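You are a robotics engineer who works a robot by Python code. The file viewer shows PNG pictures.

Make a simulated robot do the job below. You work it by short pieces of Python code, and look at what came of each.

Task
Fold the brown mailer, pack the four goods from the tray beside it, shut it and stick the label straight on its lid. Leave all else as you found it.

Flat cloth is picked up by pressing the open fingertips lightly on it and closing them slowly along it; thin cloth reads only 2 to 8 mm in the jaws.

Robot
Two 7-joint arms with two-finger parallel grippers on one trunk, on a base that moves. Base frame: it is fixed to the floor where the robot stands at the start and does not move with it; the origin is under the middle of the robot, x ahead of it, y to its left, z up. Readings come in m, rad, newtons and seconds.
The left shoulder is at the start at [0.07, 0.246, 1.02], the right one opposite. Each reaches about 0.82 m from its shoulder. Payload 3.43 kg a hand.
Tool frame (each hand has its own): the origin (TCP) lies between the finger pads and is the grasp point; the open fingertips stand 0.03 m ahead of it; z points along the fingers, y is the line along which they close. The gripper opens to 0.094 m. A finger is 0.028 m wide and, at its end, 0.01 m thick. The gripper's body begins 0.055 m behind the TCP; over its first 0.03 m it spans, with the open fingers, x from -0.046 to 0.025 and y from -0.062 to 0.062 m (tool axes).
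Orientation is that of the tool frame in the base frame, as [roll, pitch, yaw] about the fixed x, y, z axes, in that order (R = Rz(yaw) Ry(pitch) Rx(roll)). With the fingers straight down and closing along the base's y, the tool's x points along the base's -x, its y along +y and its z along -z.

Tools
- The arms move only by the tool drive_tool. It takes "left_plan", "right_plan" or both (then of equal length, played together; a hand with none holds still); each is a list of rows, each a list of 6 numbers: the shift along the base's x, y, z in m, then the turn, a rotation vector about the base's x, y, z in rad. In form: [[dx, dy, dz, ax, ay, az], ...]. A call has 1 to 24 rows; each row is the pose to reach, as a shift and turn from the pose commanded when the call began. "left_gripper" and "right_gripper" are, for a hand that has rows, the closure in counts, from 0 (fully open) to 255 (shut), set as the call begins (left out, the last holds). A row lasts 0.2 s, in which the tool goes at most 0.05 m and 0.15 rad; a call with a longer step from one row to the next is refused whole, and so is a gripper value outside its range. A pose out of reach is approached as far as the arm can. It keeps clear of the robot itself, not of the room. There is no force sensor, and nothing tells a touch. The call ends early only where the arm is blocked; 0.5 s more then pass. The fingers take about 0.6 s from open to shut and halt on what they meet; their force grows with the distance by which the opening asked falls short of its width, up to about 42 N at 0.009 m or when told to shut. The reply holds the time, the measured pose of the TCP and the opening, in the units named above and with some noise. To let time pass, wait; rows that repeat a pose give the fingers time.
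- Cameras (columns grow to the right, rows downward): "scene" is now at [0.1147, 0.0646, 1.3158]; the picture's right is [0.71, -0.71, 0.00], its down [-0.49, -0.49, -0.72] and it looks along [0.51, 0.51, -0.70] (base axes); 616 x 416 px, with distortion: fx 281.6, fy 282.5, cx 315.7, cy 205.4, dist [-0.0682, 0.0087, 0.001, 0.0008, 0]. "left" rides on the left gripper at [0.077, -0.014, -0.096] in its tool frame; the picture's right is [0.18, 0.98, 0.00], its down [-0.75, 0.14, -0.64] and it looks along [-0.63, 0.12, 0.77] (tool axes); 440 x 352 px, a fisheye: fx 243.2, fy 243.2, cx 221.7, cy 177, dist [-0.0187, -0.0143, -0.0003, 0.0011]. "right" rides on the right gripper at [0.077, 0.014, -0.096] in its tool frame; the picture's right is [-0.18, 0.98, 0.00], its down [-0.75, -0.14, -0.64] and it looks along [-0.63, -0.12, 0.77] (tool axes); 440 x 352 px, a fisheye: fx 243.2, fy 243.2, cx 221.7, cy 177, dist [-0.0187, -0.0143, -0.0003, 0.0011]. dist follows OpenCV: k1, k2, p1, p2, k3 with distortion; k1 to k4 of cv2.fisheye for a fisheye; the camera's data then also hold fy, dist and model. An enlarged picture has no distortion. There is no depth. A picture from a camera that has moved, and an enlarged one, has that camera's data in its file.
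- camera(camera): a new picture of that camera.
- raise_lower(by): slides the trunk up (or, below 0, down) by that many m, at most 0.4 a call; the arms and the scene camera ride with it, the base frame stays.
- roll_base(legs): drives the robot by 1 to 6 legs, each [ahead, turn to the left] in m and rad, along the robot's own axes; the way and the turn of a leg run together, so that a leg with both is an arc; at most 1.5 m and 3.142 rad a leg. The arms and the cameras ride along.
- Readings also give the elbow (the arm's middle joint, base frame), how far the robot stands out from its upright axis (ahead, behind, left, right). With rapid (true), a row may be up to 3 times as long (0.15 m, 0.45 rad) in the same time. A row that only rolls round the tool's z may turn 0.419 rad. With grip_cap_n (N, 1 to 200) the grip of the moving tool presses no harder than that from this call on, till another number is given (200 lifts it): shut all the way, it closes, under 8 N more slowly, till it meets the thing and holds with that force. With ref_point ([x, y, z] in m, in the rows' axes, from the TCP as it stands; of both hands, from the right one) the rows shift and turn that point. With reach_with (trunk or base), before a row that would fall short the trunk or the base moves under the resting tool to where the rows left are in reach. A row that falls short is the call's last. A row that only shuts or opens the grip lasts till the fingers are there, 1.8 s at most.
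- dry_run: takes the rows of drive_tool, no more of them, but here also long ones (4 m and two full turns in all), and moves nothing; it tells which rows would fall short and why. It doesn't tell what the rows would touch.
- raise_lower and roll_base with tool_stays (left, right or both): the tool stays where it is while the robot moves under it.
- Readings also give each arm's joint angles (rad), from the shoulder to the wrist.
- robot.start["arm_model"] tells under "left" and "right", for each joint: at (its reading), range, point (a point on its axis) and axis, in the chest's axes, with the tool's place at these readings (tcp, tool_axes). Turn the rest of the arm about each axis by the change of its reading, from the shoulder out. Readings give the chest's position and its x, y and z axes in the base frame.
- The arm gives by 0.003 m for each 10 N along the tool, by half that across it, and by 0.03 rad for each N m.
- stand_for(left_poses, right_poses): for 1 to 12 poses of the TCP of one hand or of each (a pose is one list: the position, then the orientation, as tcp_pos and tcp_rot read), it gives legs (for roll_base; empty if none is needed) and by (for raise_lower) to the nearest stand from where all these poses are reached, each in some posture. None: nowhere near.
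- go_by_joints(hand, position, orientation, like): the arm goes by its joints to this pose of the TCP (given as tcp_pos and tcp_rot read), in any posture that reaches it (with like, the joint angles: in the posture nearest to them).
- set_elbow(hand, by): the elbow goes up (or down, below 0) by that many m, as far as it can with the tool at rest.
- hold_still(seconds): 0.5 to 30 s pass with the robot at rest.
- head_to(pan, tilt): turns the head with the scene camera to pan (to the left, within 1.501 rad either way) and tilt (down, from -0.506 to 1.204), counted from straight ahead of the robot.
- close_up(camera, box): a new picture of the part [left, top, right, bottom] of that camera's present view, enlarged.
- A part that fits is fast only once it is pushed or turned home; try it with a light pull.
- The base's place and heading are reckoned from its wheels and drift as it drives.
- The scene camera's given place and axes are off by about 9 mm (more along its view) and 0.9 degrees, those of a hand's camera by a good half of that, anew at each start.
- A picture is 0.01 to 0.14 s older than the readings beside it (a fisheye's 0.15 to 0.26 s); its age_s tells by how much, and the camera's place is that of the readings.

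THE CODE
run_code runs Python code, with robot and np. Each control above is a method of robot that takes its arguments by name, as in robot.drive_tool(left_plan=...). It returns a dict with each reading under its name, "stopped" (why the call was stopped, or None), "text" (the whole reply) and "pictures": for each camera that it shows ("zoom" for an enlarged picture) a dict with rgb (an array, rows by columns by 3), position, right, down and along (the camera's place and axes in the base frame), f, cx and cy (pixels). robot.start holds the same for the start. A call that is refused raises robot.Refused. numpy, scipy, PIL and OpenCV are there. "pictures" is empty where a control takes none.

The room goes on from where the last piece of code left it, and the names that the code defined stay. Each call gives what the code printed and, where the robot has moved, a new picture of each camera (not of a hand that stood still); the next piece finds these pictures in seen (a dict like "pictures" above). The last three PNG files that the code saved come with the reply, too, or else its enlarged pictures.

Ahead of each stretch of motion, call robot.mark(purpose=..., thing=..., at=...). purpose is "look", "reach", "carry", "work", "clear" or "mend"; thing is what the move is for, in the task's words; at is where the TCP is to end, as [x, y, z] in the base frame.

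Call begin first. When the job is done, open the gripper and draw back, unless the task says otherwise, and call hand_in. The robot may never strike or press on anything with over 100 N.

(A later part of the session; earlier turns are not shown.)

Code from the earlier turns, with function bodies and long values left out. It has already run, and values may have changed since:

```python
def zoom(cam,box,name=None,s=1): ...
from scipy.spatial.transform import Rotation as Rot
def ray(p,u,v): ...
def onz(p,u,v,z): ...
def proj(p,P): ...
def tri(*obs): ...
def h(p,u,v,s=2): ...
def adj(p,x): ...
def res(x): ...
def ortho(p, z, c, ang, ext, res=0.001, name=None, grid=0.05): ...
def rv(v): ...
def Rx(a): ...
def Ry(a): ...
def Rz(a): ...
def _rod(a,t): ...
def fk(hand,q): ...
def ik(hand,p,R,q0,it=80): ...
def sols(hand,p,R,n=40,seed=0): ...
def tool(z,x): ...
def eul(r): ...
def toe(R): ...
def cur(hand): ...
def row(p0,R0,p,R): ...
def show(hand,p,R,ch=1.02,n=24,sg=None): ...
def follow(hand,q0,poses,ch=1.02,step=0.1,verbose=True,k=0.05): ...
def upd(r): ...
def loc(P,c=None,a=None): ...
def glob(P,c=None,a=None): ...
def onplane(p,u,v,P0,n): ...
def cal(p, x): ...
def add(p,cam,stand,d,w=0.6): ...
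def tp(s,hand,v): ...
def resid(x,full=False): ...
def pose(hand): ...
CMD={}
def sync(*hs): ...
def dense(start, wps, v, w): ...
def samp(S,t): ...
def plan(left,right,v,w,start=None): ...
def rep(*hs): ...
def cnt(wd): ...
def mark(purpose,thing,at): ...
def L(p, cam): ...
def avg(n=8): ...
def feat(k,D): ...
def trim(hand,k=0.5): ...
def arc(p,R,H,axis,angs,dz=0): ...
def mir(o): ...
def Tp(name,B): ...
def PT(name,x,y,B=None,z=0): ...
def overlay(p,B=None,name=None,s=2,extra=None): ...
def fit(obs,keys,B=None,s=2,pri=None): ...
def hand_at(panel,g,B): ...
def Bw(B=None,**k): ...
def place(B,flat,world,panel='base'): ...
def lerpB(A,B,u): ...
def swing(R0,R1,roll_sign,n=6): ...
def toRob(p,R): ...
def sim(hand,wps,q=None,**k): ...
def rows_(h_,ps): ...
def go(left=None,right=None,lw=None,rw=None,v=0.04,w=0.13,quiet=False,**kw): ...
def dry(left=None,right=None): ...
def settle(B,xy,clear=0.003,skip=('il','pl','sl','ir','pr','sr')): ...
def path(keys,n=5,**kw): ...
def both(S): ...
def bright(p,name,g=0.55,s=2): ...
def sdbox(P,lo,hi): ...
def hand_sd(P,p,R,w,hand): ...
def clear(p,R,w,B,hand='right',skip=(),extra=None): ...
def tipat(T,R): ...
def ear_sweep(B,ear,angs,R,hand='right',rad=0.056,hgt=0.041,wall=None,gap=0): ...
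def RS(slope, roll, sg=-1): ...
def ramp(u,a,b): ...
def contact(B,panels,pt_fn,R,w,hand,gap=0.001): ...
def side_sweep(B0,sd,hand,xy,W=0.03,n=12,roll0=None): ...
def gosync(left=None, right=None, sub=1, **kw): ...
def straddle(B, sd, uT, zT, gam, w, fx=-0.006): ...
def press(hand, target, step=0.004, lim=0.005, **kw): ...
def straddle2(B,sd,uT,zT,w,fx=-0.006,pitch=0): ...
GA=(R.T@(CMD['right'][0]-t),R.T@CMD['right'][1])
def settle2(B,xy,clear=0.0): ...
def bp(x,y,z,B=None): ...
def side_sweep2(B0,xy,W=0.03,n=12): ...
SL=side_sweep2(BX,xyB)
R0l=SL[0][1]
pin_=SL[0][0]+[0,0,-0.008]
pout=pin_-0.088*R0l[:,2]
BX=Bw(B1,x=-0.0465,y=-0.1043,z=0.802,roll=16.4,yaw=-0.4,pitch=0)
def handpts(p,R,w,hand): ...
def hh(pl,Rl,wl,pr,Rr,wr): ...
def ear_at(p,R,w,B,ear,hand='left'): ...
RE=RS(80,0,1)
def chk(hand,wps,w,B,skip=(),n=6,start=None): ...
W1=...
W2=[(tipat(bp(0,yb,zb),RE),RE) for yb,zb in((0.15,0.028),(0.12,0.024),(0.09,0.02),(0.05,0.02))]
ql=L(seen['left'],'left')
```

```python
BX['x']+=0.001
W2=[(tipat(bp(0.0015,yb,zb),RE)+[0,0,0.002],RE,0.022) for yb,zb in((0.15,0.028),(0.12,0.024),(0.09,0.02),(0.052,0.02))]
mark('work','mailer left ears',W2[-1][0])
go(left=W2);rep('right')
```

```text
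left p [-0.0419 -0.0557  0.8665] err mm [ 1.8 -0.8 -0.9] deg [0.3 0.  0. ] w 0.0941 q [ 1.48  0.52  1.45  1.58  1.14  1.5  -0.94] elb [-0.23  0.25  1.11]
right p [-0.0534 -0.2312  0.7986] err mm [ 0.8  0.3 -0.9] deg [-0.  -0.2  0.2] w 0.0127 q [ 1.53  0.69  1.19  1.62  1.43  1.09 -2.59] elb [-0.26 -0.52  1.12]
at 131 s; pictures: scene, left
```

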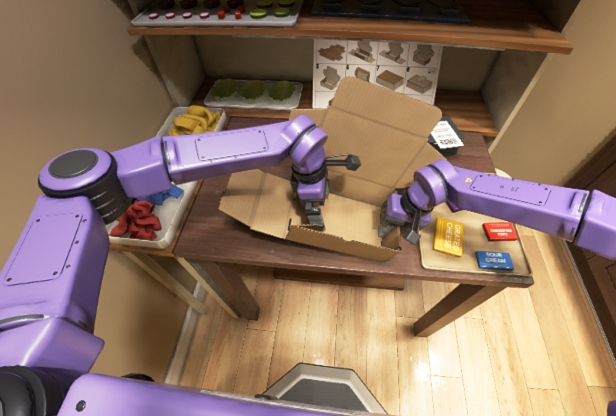

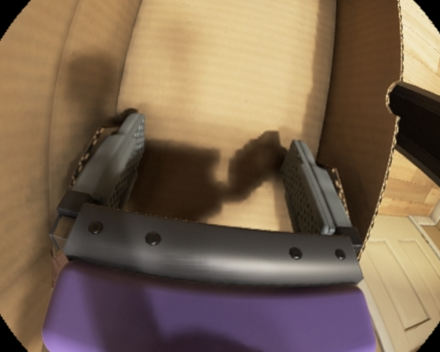

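```python
ql=L(seen['left'],'left');overlay(ql,Bw(BX,efl=163,ebl=163),'a.png',s=2.5)
```

```text
at 131 s; pictures: a.png
```

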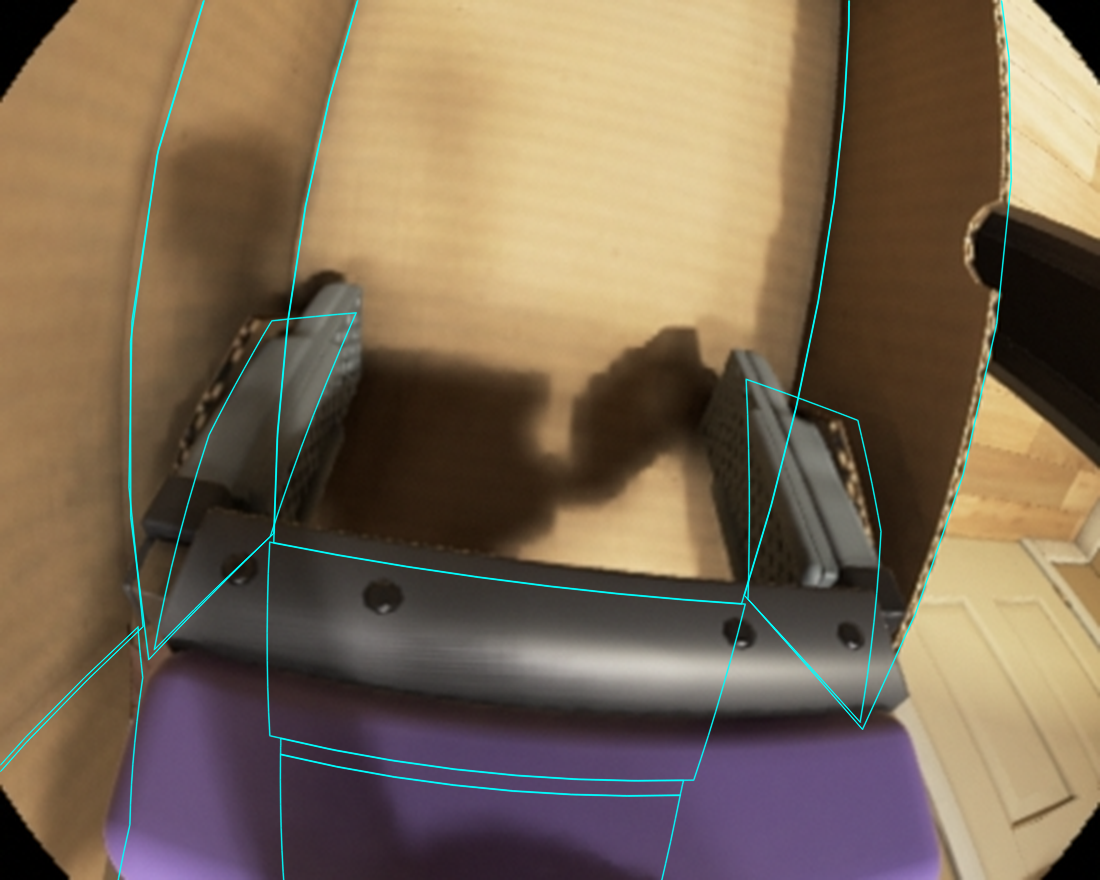

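```python
W3=[(tipat(bp(-0.005,0.054,0.021),RE)+[0,0,0.002],RE,0.01),(tipat(bp(-0.001,0.09,0.035),RE),RE,0.03),(tipat(bp(0,0.15,0.07),RE),RE,0.035),W1[2]]
mark('clear','mailer left ears',W3[-1][0])
go(left=W3)
```

```text
left p [-0.0458  0.0887  0.9614] err mm [ 1.2 -1.3  1.4] deg [ 0.1 -0.1 -0. ] w 0.0942 q [ 1.63  0.99  1.51  1.77  1.35  1.59 -1.28] elb [-0.3   0.37  1.15]
at 133 s; pictures: scene, left
```

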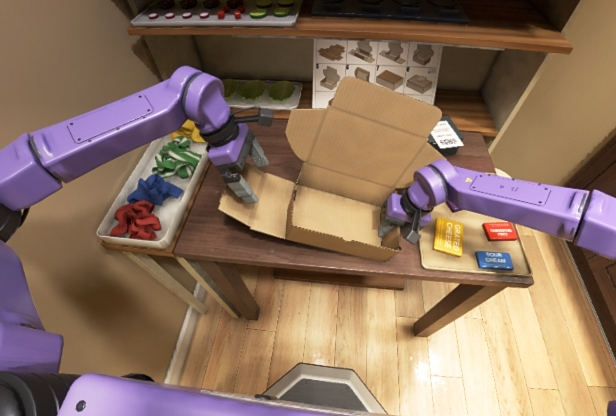

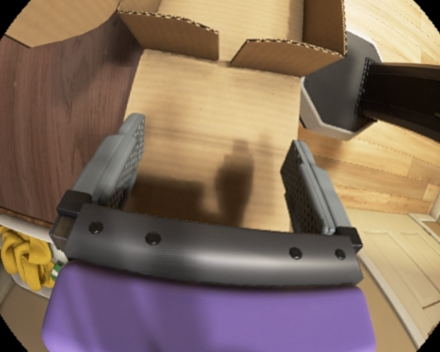

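```python
ql=L(zoom('left',[100,0,360,130]),'left');overlay(ql,Bw(BX,efl=83,ebl=83),'a.png',s=2.5)
pz=zoom('scene',[200,150,350,270]);q=L(pz,'scene');overlay(q,Bw(BX,efl=83,ebl=83),'b.png',s=2)
```

```text
at 133 s; pictures: a.png, b.png
```

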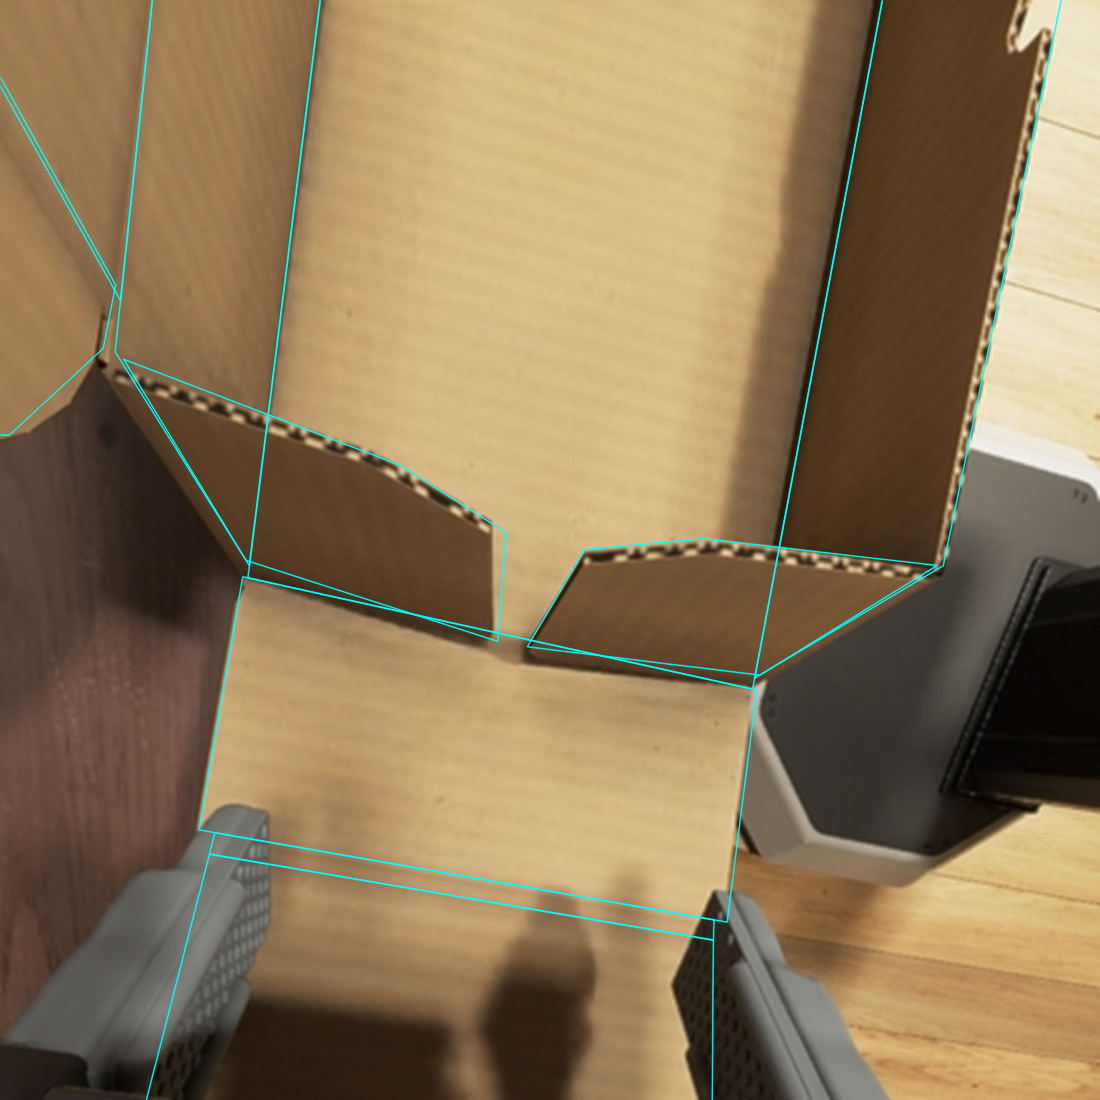

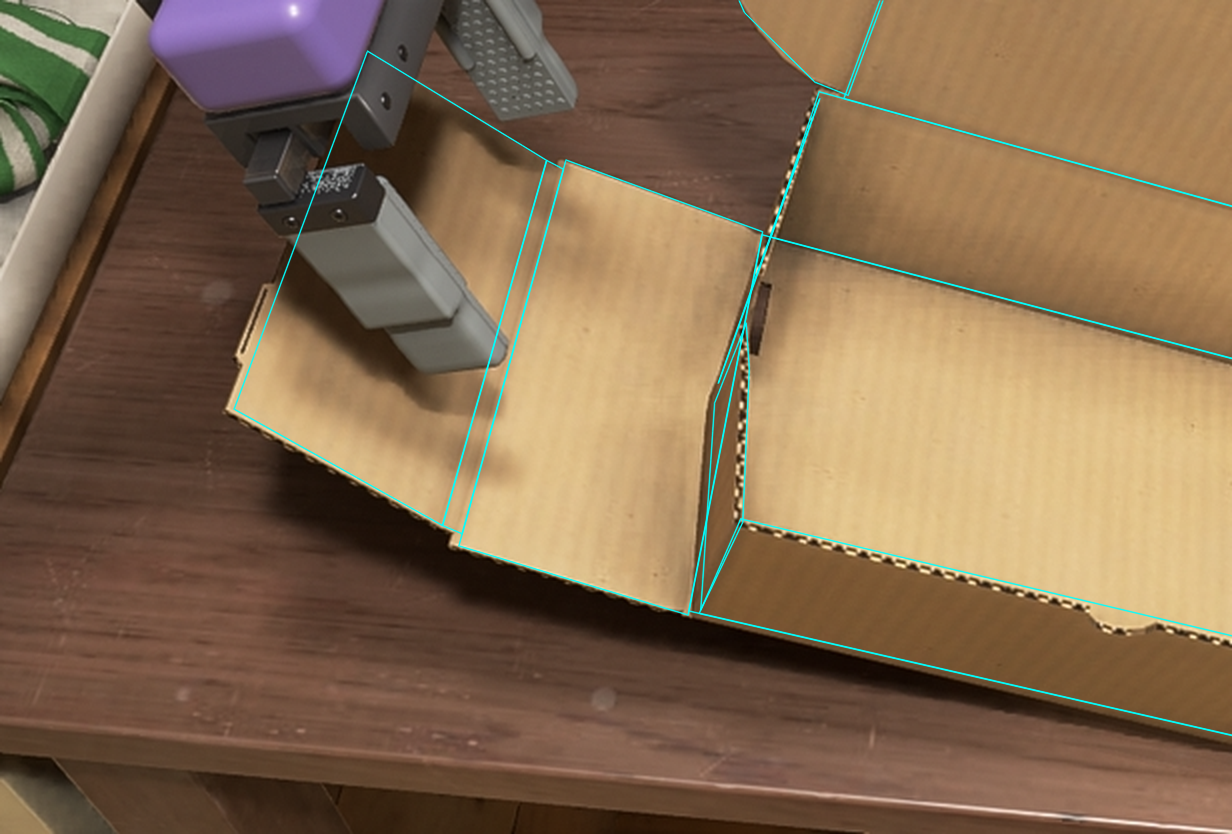

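```python
import linecache
ks=[k for k in linecache.cache if not k.startswith('/')]
print(len(ks),ks[:5],ks[-5:])
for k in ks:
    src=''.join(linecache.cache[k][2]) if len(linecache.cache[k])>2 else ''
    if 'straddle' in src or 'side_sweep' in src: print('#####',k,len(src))
```

```text
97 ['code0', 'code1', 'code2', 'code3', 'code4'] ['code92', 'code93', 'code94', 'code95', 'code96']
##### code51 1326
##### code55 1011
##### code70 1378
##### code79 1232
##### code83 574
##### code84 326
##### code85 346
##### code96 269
at 133 s; pictures: none, as the robot has not moved
```

```python
BX=Bw(BX,efl=82,ebl=82)
W4=[W1[1],W1[0],(pout+[0,-0.003,0.012],R0l),((pin_+pout)/2+[0,0,0.011],R0l),(pin_+[0,0,0.015],R0l)]
chk('left',W4,0.05,BX)
mark('reach','mailer left side wall',W4[-1][0])
go(left=W4,lw=0.03)
mark('work','mailer left side wall',SL[-1][0])
gosync(left=[s_[:2] for s_ in SL[1:9]],right=[hand_at('base',GA,s_[2]) for s_ in SL[1:9]],sub=2)
z=L(zoom('scene',[200,130,420,280]),'scene');overlay(z,Bw(SL[8][2],efl=84,ebl=84,pl=12,il=8),'a.png');
```

```text
[-0.05   0.16   0.978] {}
[-0.055  0.205  0.935] {}
[-0.057   0.2145  0.8789] {}
[-0.057   0.1756  0.8643] {}
[-0.057   0.1338  0.8547] {}
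left p [-0.0574  0.1353  0.8525] err mm [-0.4  1.5 -2.2] deg [ 0.3 -0.1 -0.2] w 0.0295 q [ 1.05  1.11  1.62  1.4   2.43  1.35 -2.31] elb [-0.35  0.38  1.06]
left p [-0.0593  0.1137  0.8511] err mm [ 0.9  0.7 -1.8] deg [ 0.2 -0.1  0.1] w 0.0295 q [ 1.29  1.14  1.52  1.67  1.85  1.14 -2.41] elb [-0.34  0.39  1.1 ]
right p [-0.0535 -0.221   0.7996] err mm [0.8 0.9 0.7] deg [0.4 0.  0.9] w 0.0128 q [ 1.63  0.5   1.08  1.58  1.3   1.26 -2.47] elb [-0.23 -0.47  1.14]
at 139 s; pictures: scene, right, left, a.png
```

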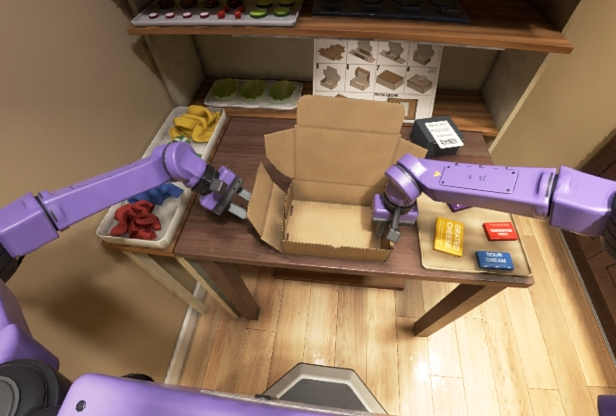

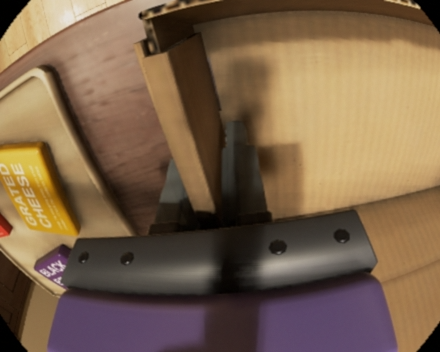

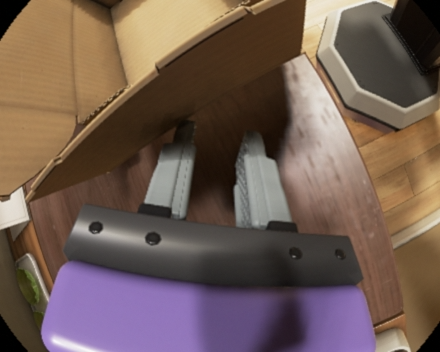

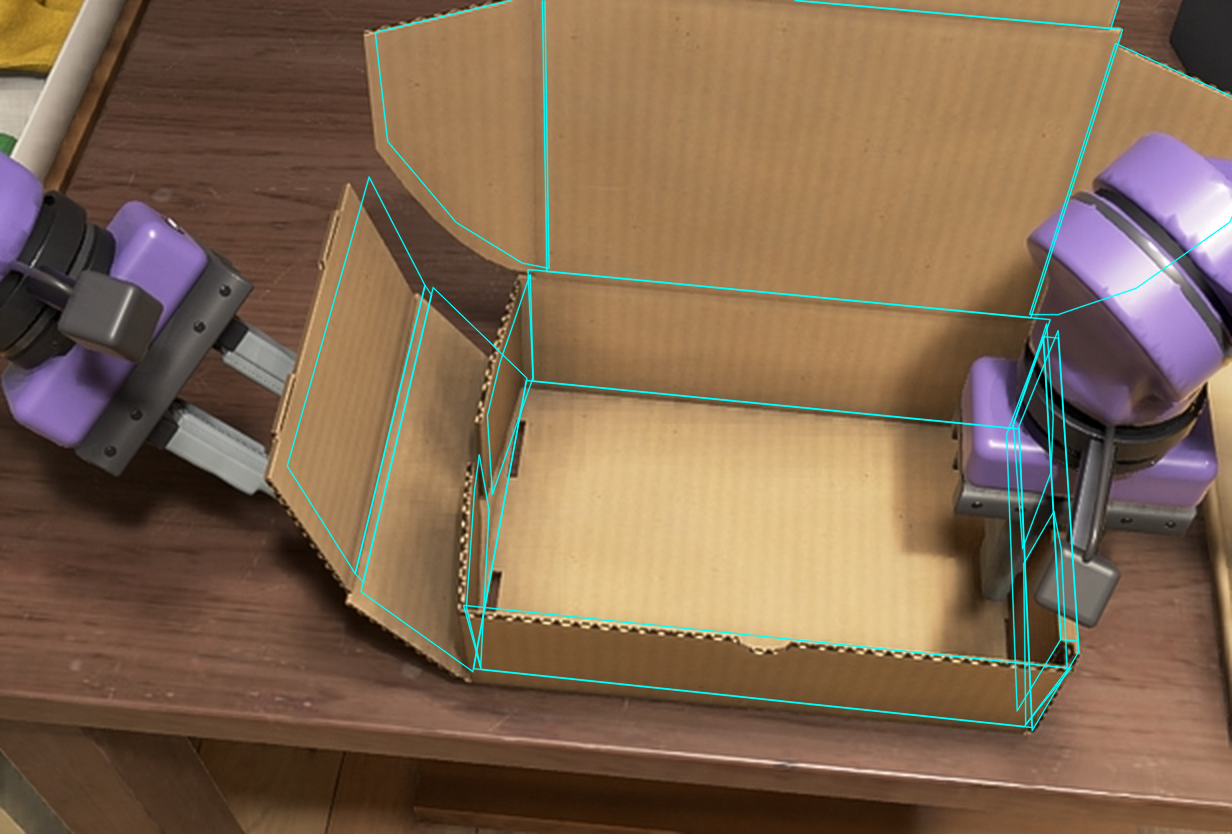

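```python
gosync(left=[s_[:2] for s_ in SL[9:]],right=[hand_at('base',GA,s_[2]) for s_ in SL[9:]],sub=2)
BX=Bw(SL[-1][2],ebl=90,efl=90,pl=12,il=8,front=85.3,back=85.9)
zs23=L(zoom('scene',[230,140,420,270]),'scene');overlay(zs23,BX,'b.png');
zl23=L(robot.camera(camera='left')['pictures']['left'],'left');overlay(zl23,BX,'c.png');
```

```text
left p [-0.0559  0.0655  0.8641] err mm [-0.9 -0.9 -0.1] deg [-0.1 -0.2  0. ] w 0.0294 q [ 1.42  1.01  1.45  1.75  1.56  1.18 -2.87] elb [-0.31  0.37  1.1 ]
right p [-0.0541 -0.2211  0.7984] err mm [ 0.1 -0.6  1.3] deg [-0.1 -0.1  0.8] w 0.0128 q [ 1.64  0.47  1.06  1.57  1.28  1.29 -2.45] elb [-0.23 -0.46  1.14]
at 142 s; pictures: scene, left, b.png, c.png
```

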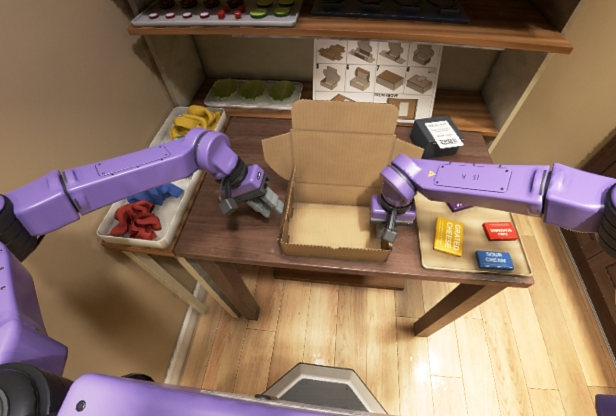

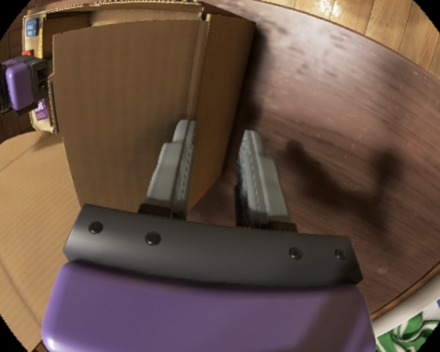

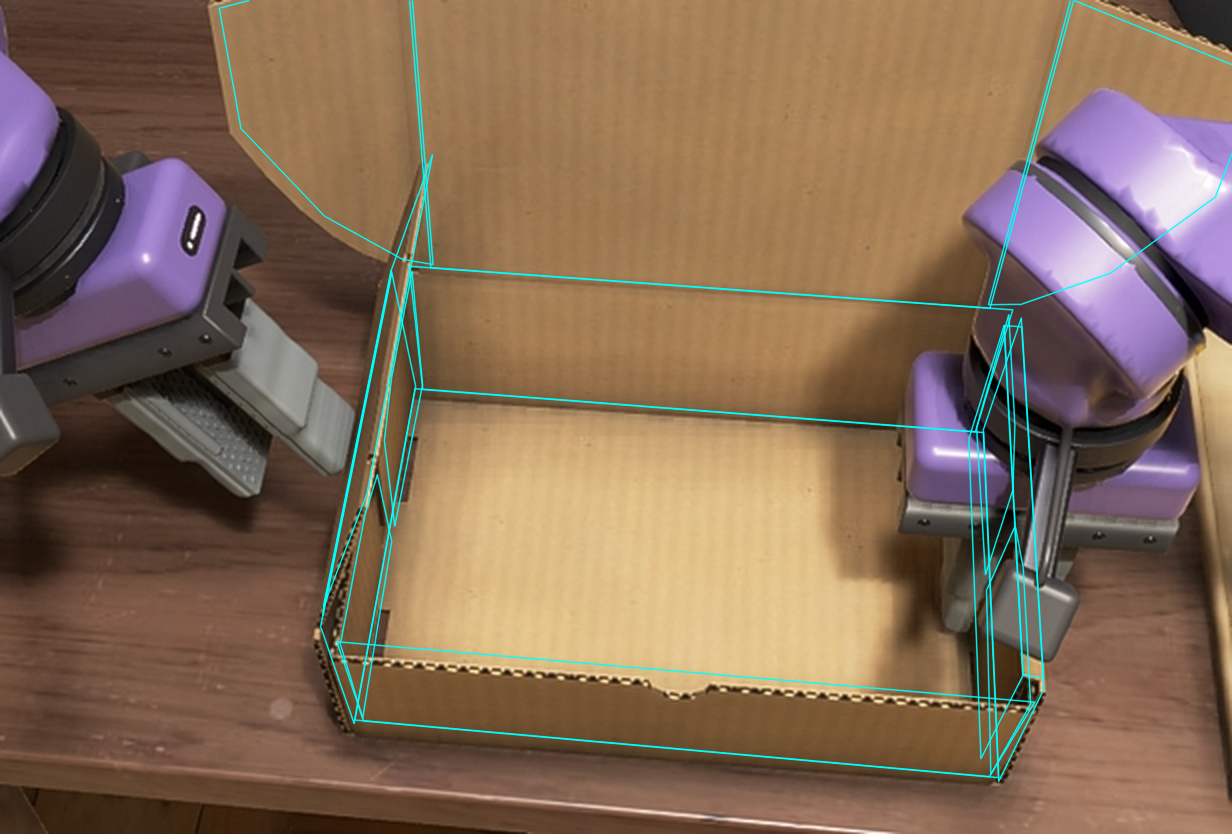

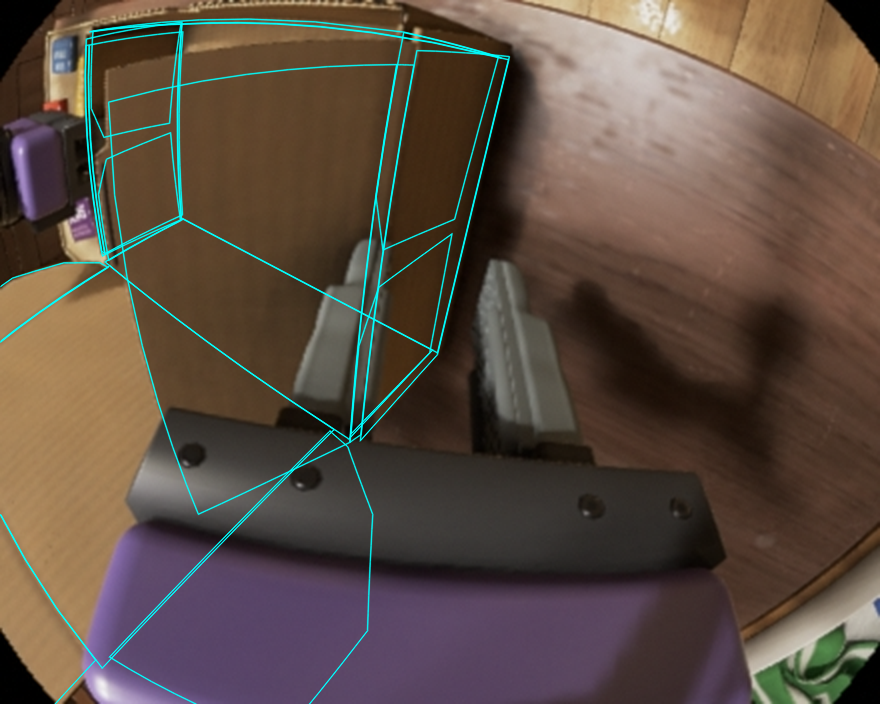

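```python
obs=[(zs23,'front',-.158,.1225,338,657),(zs23,'base',-.0825,.125,347,733),(zs23,'sl',-.0825,.203,316,633),(zs23,'back',.081,.1215,421,398),(zs23,'front',-.158,-.1225,1036,707),(zs23,'base',-.082,-.125,1001,783),(zs23,'front',-.158,.0102,650,684),(zs23,'front',-.158,-.0102,708,688),(zs23,'il',.075,.2854,421,164),
(zl23,'il',-.075,.2854,105,69),(zl23,'sl',-.0825,.203,416,32),(zl23,'base',-.0825,.125,513,46)]
print({k:round(float(BX[k]),4) for k in('x','y','z','yaw')})
Bf=fit(obs,['x','y','yaw','front','sl','pl'],BX)
overlay(zl23,Bf,'c.png')
p,R=pose('left');print('lead tip',p+R@[0,-0.025,0.03],'hinge',PT('sl',0,0.203,Bf),'trail',p+R@[0,0.025,0.03]-bp(0,0.125,0,Bf))
W=0.05
seqL=[(-0.046,0.066,30),(-0.03,0.069,30),(-0.016,0.067,30),(-0.004,0.064,29),(-0.003,0.060,22),(-0.003,0.053,16),(-0.003,0.044,12),(-0.004,0.034,8)]
wl=[straddle(Bf,'l',*a,W) for a in seqL]
for p,R in wl: print(p,p+R@[0,-W/2,0.03]-bp(0,0.125,0,Bf),hh(p,R,W,*CMD['right'],0.013),clear(p,R,W,Bf,'left',skip=('sl','pl','il')))
sim('left',wl);dry(left=wl)
```

```text
{'x': -0.045, 'y': -0.099, 'z': 0.7605, 'yaw': 0.0}
{'x': -0.049, 'y': -0.0981, 'yaw': 0.8, 'front': 84.6, 'sl': 87.2, 'pl': 11.0} res [2.  2.4 3.8 2.5 1.6 1.1 1.2 1.  0.9 4.2 1.3 1. ]
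lead tip [-0.0559  0.0288  0.8507] hinge [-0.0507  0.0307  0.8384] trail [-0.0051  0.0452  0.0651]
[-0.0572  0.0662  0.8665] [-0.006   0.0026  0.0925] 179 {}
[-0.057   0.0502  0.8695] [-0.0058 -0.0134  0.0955] 163 {}
[-0.0568  0.0362  0.8675] [-0.0056 -0.0274  0.0935] 149 {}
[-0.0566  0.0235  0.8644] [-0.0055 -0.0398  0.0897] 136 {'f:ebl': 8, 'f:efl': 8}
[-0.0566  0.0179  0.8592] [-0.0054 -0.0434  0.0802] 132 {'f:ebl': 7, 'f:efl': 7, 'B:il': 4}
[-0.0565  0.0141  0.8507] [-0.0054 -0.0451  0.0683] 132 {'f:ebl': 7, 'f:efl': 7, 'B:il': -8}
[-0.0565  0.0116  0.8405] [-0.0054 -0.046   0.0559] 124 {'f:ebl': 7, 'f:efl': 7, 'B:il': -20}
[-0.0565  0.0103  0.8292] [-0.0054 -0.0456  0.0425] 119 {'f:ebl': 8, 'f:efl': 8, 'B:il': -29}
   [ 1.43  1.02  1.45  1.76  1.56  1.18 -2.85] [ 0.24  0.48 -0.03] err 0.000 jump 0.02
   [ 1.44  0.98  1.45  1.77  1.55  1.17 -2.8 ] [ 0.25  0.47 -0.03] err 0.000 jump 0.05
   [ 1.44  0.95  1.44  1.76  1.54  1.15 -2.76] [ 0.26  0.46 -0.03] err 0.000 jump 0.04
   [ 1.45  0.91  1.43  1.76  1.51  1.14 -2.71] [ 0.27  0.46 -0.03] err 0.000 jump 0.05
   [ 1.51  0.84  1.36  1.75  1.41  1.21 -2.62] [ 0.28  0.44 -0.02] err 0.000 jump 0.05
   [ 1.56  0.77  1.3   1.73  1.34  1.26 -2.56] [ 0.3   0.43 -0.01] err 0.000 jump 0.04
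   [ 1.57  0.72  1.26  1.71  1.29  1.28 -2.52] [ 0.31  0.42 -0.01] err 0.000 jump 0.05
   [ 1.59  0.67  1.22  1.69  1.25  1.31 -2.49] [ 0.31  0.4  -0.01] err 0.000 jump 0.05
every row is in reach
at 142 s; pictures: scene, c.png
```

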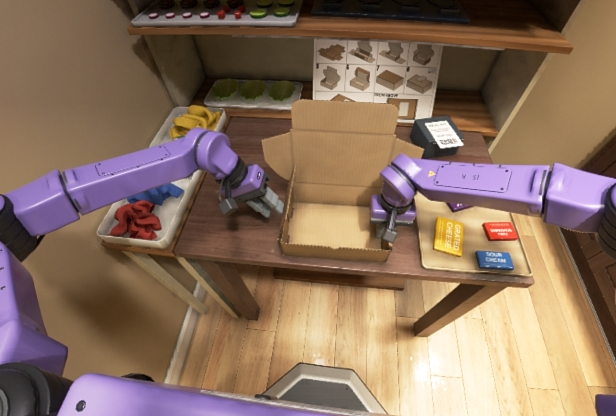

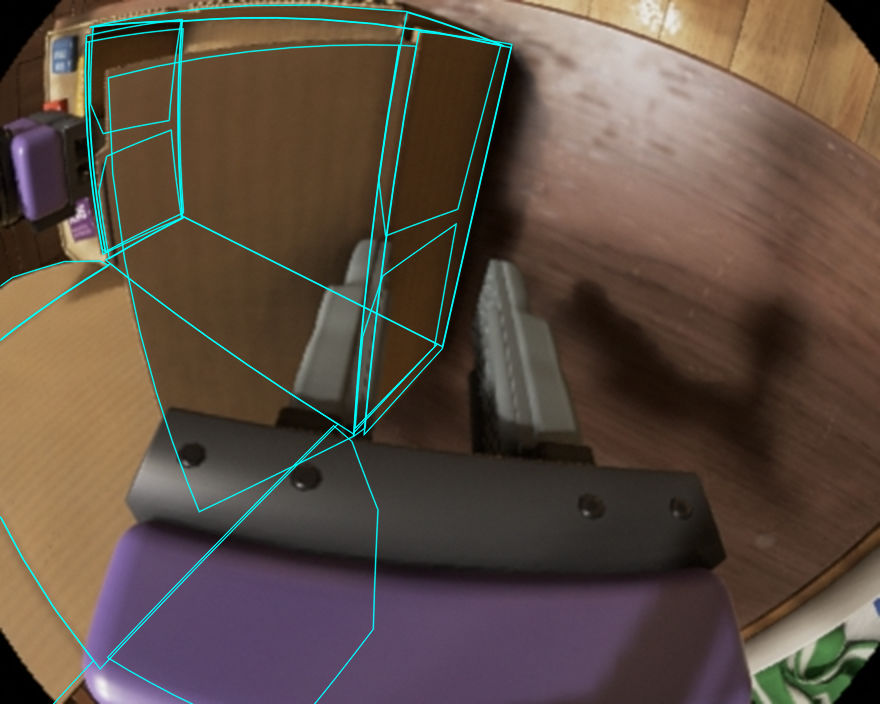

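```python
BX=Bf
mark('work','mailer left inner flap',wl[-1][0])
gosync(left=wl[:6],sub=2,lw=W);rep('right')
zs24=L(zoom('scene',[240,160,350,270]),'scene');overlay(zs24,Bw(BX,pl=55,il=55),'a.png');
zr24=L(robot.camera(camera='right')['pictures']['right'],'right')
zl24=L(robot.camera(camera='left')['pictures']['left'],'left');overlay(zl24,Bw(BX,pl=55,il=55),'c.png');
```

```text
left p [-0.0556  0.0143  0.8536] err mm [0.9 0.2 2.9] deg [-0.5 -0.3  0.1] w 0.0507 q [ 1.5   0.78  1.37  1.73  1.29  1.29 -2.57] elb [-0.26  0.32  1.12]
right p [-0.054  -0.2216  0.7984] err mm [ 0.2 -1.   1.3] deg [-0.1 -0.2  0.5] w 0.0127 q [ 1.63  0.47  1.06  1.56  1.28  1.28 -2.45] elb [-0.23 -0.47  1.14]
at 145 s; pictures: scene, left, a.png, c.png
```

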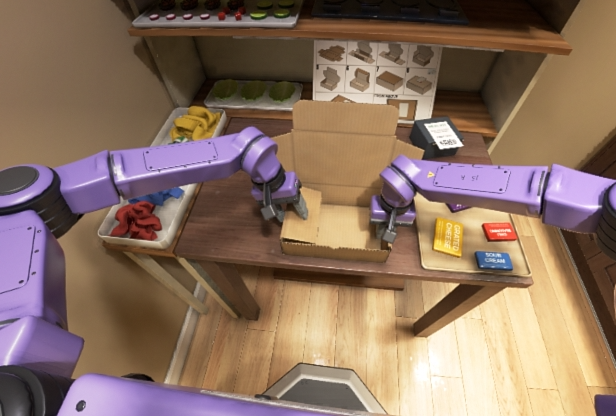

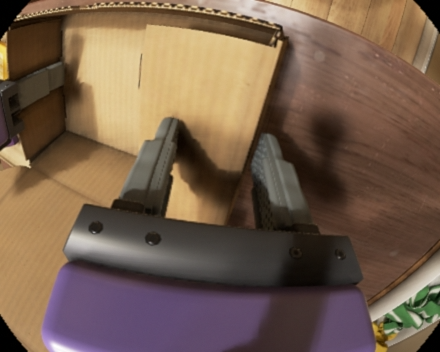

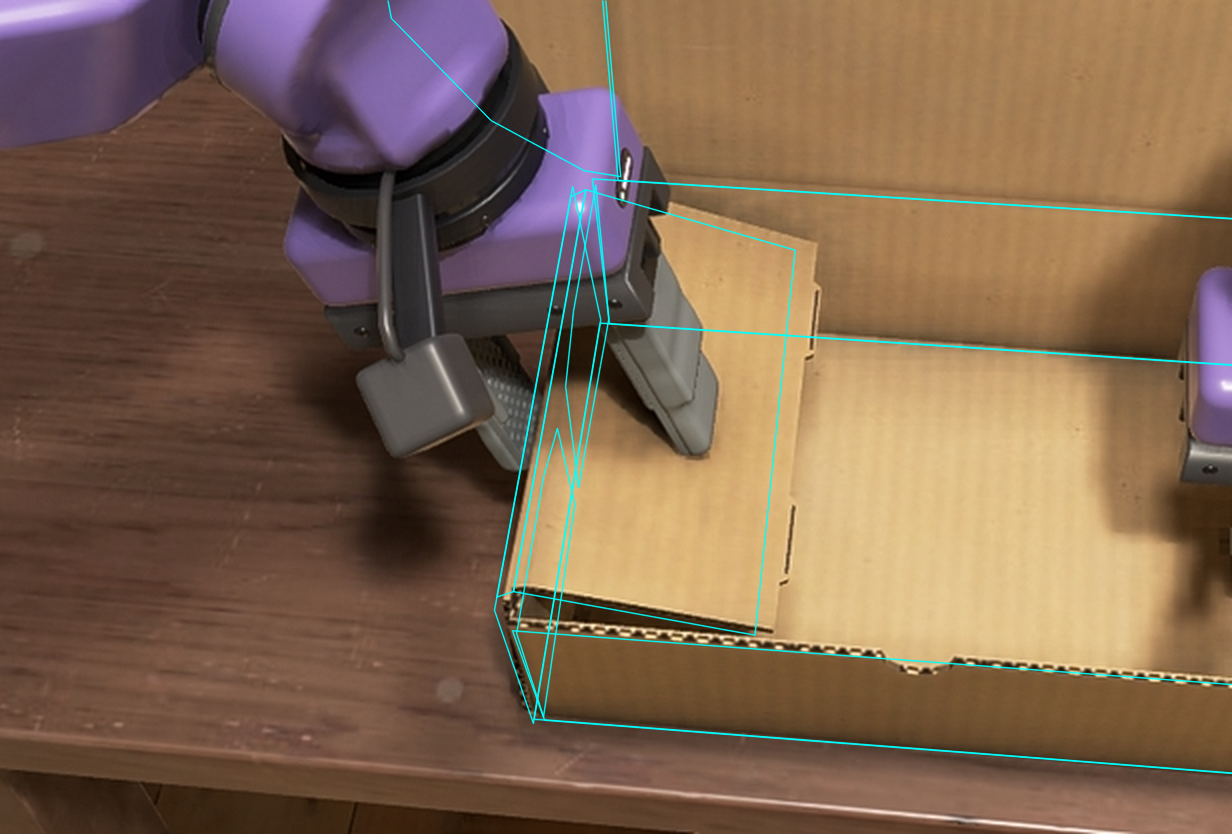

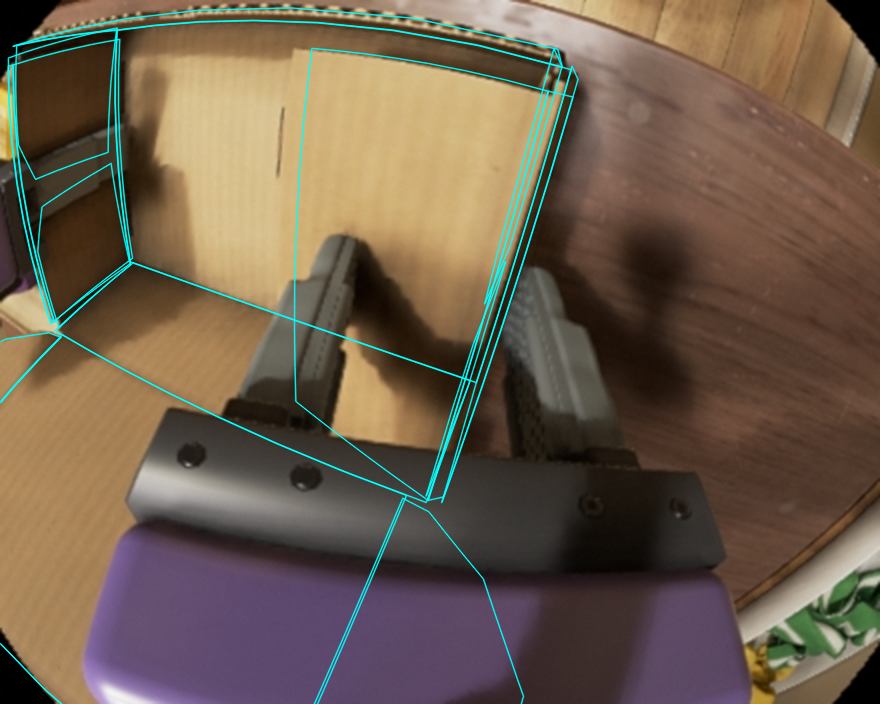

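```python
z=L(zoom('scene',[276,222,312,258]),'scene');bright(z,'a.png',0.6)
z=L(zoom('left',[225,5,305,75]),'left');bright(z,'b.png',0.6)
zr=L(robot.camera(camera='right')['pictures']['right'],'right');overlay(zr,Bw(BX,sl=91,pl=52,il=52),'c.png');
r=upd(robot.hold_still(seconds=0.5)) if False else None
print(proj(zr,PT('ebl',0.1,0.19,BX)),proj(zr,PT('efl',-0.1,0.19,BX)))
```

```text
[[478.7099 142.6097]] [[486.9818 117.3837]]
at 145 s; pictures: a.png, b.png, c.png
```

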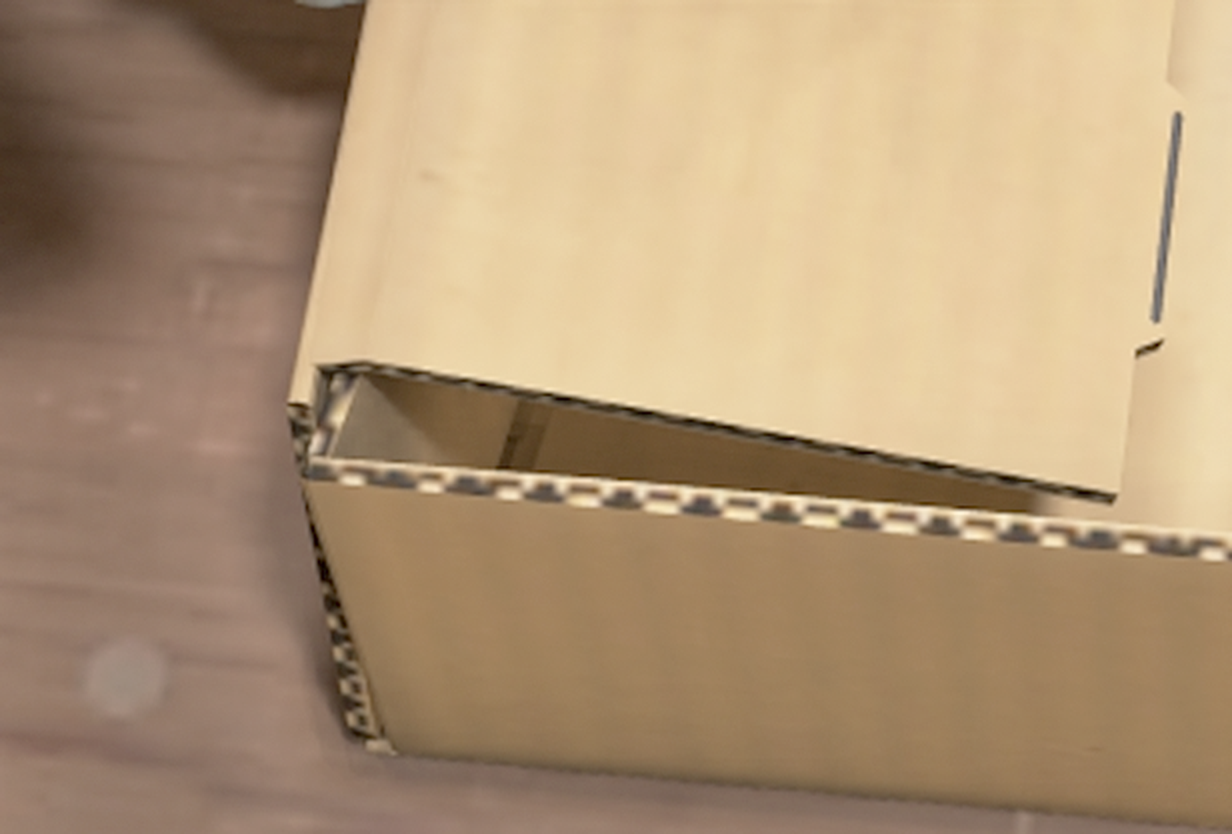

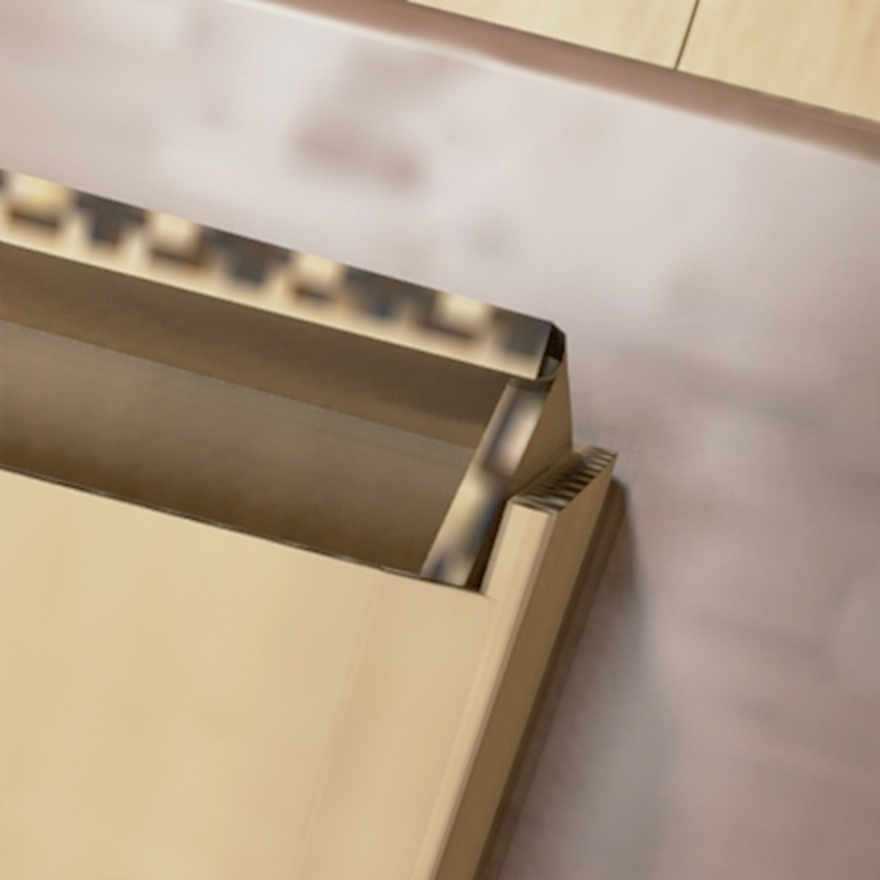

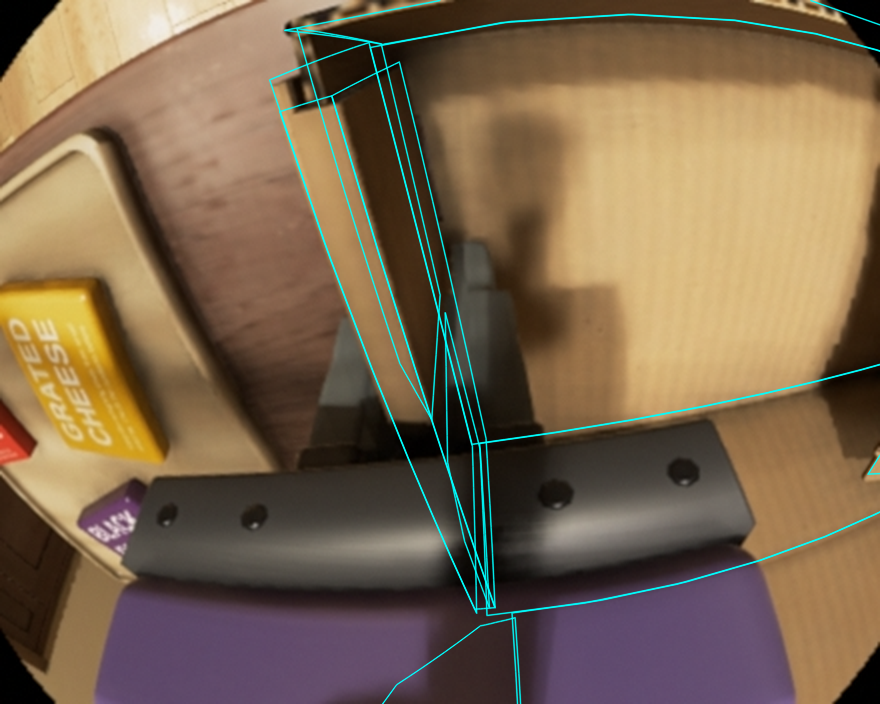

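```python
ok=press('left',wl[6],step=0.0055,lim=0.0058)
if ok: ok=press('left',wl[7],step=0.012,lim=0.0058)
rep()
zs24=L(zoom('scene',[255,170,335,265]),'scene');overlay(zs24,Bw(BX,sl=89,pl=70,il=68),'a.png');
zl24=L(robot.camera(camera='left')['pictures']['left'],'left');overlay(zl24,Bw(BX,sl=89,pl=70,il=68),'c.png');
```

```text
1 [-0.0565  0.0129  0.8456] [ 0.4 -0.2  3.1]
2 [-0.0565  0.0116  0.8405] [ 0.1 -1.2  1.5]
1 [-0.0565  0.0103  0.8292] [-1.1 -0.8  0.4]
left p [-0.0576  0.0094  0.8296] err mm [-1.1 -0.8  0.4] deg [-0.2 -0.1 -0.1] w 0.0502 q [ 1.52  0.67  1.29  1.68  1.19  1.35 -2.5 ] elb [-0.25  0.29  1.12]
right p [-0.0543 -0.2208  0.7984] err mm [ 0.  -0.2  1.3] deg [-0.1 -0.2  0.4] w 0.0127 q [ 1.63  0.47  1.06  1.56  1.28  1.28 -2.44] elb [-0.23 -0.46  1.14]
at 147 s; pictures: scene, left, a.png, c.png
```

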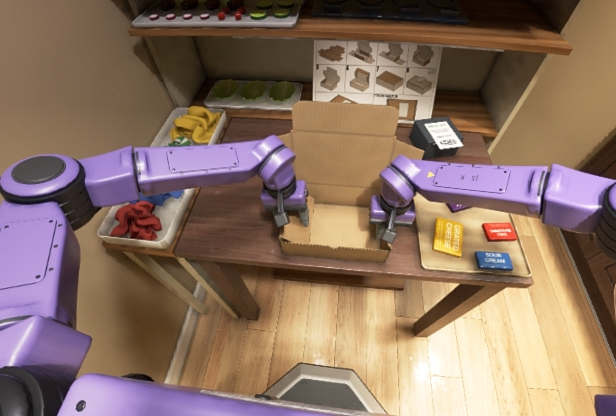

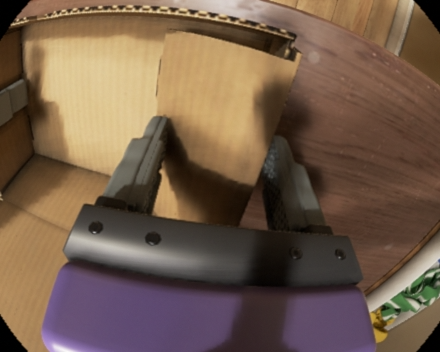

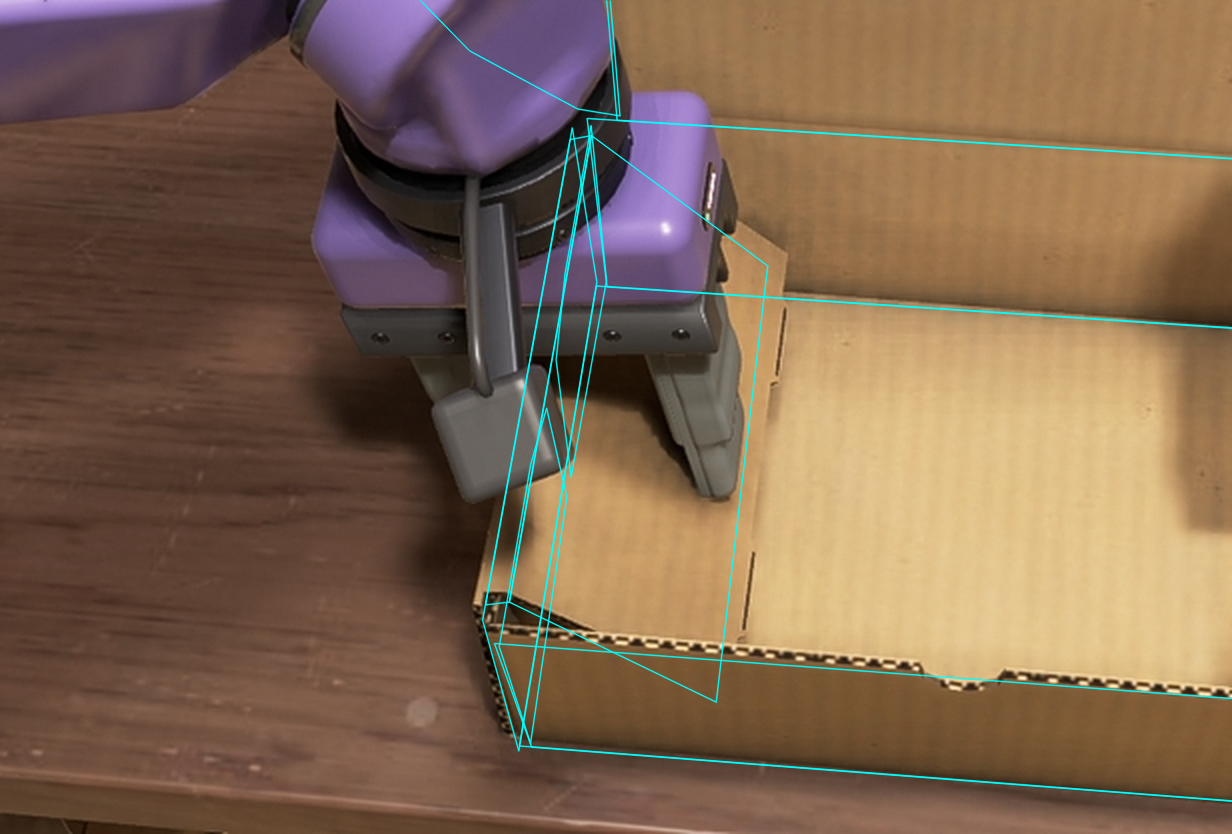

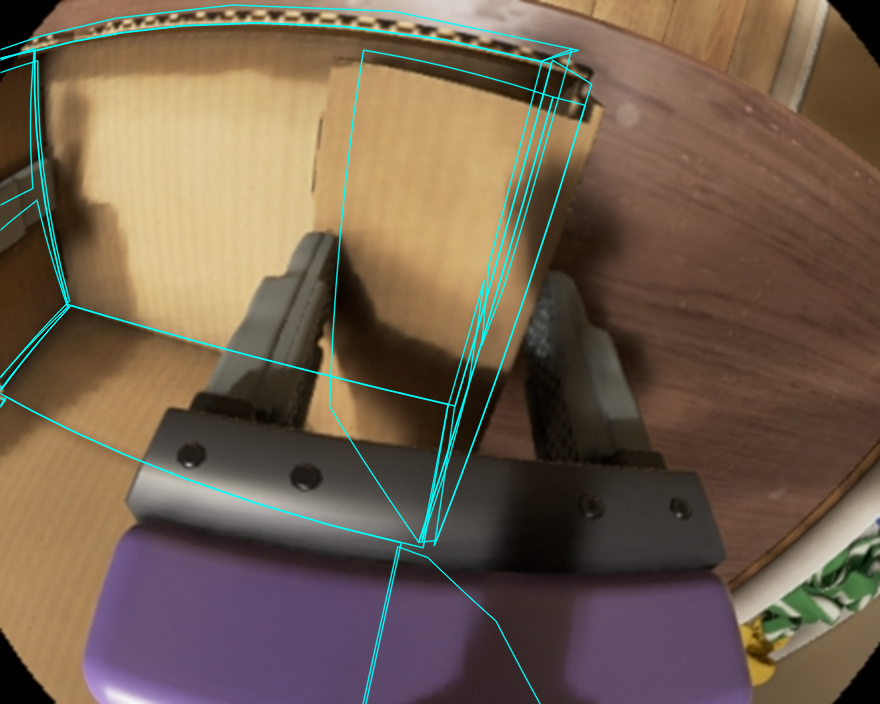

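```python
BX['y']+=0.0005
a2=straddle(BX,'l',-0.005,0.021,3,0.039);a3=straddle(BX,'l',-0.0045,0.008,0,0.029);a4=straddle(BX,'l',-0.003,0.008,0,0.013)
print(a2[0],a3[0],a4[0])
mark('work','mailer left inner flap',a4[0])
go(left=[a2],lw=0.039,v=0.008,grip_cap_n=15)
if np.linalg.norm(pose('left')[0]-CMD['left'][0])<0.005:
    go(left=[a3],lw=0.029,v=0.008)
    if np.linalg.norm(pose('left')[0]-CMD['left'][0])<0.005:
        go(left=[a4+(0.005,),a4],lw=0.0,grip_cap_n=42)
        upd(robot.hold_still(seconds=0.5));rep()
z=L(zoom('left',[140,0,320,150]),'left');bright(z,'a.png',0.7)
z=L(zoom('scene',[265,185,325,260]),'scene');bright(z,'b.png',0.7)
```

```text
[-0.0565  0.0144  0.814 ] [-0.0566  0.0173  0.8   ] [-0.0566  0.0238  0.8   ]
left p [-0.056   0.0134  0.8148] err mm [ 0.5 -1.1  0.8] deg [-0.2 -0.2 -0.2] w 0.0394 q [ 1.53  0.62  1.24  1.65  1.14  1.39 -2.48] elb [-0.24  0.28  1.12]
left p [-0.0567  0.0166  0.8026] err mm [-0.1 -0.7  2.6] deg [-0.  -0.  -0.2] w 0.0299 q [ 1.52  0.59  1.23  1.62  1.1   1.42 -2.48] elb [-0.23  0.28  1.11]
left p [-0.0565  0.0245  0.8039] err mm [0.1 0.7 3.9] deg [-0.1 -0.5 -0.5] w 0.0127 q [ 1.52  0.61  1.22  1.64  1.09  1.42 -2.48] elb [-0.23  0.28  1.12]
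left p [-0.0565  0.0245  0.8039] err mm [0.1 0.7 3.9] deg [-0.1 -0.5 -0.5] w 0.0127 q [ 1.52  0.61  1.22  1.64  1.09  1.42 -2.48] elb [-0.23  0.28  1.12]
right p [-0.0541 -0.2218  0.7994] err mm [ 0.2 -1.2  2.3] deg [-0.1 -0.3  0.4] w 0.0127 q [ 1.64  0.47  1.06  1.57  1.28  1.29 -2.44] elb [-0.23 -0.46  1.14]
at 151 s; pictures: scene, left, a.png, b.png
```

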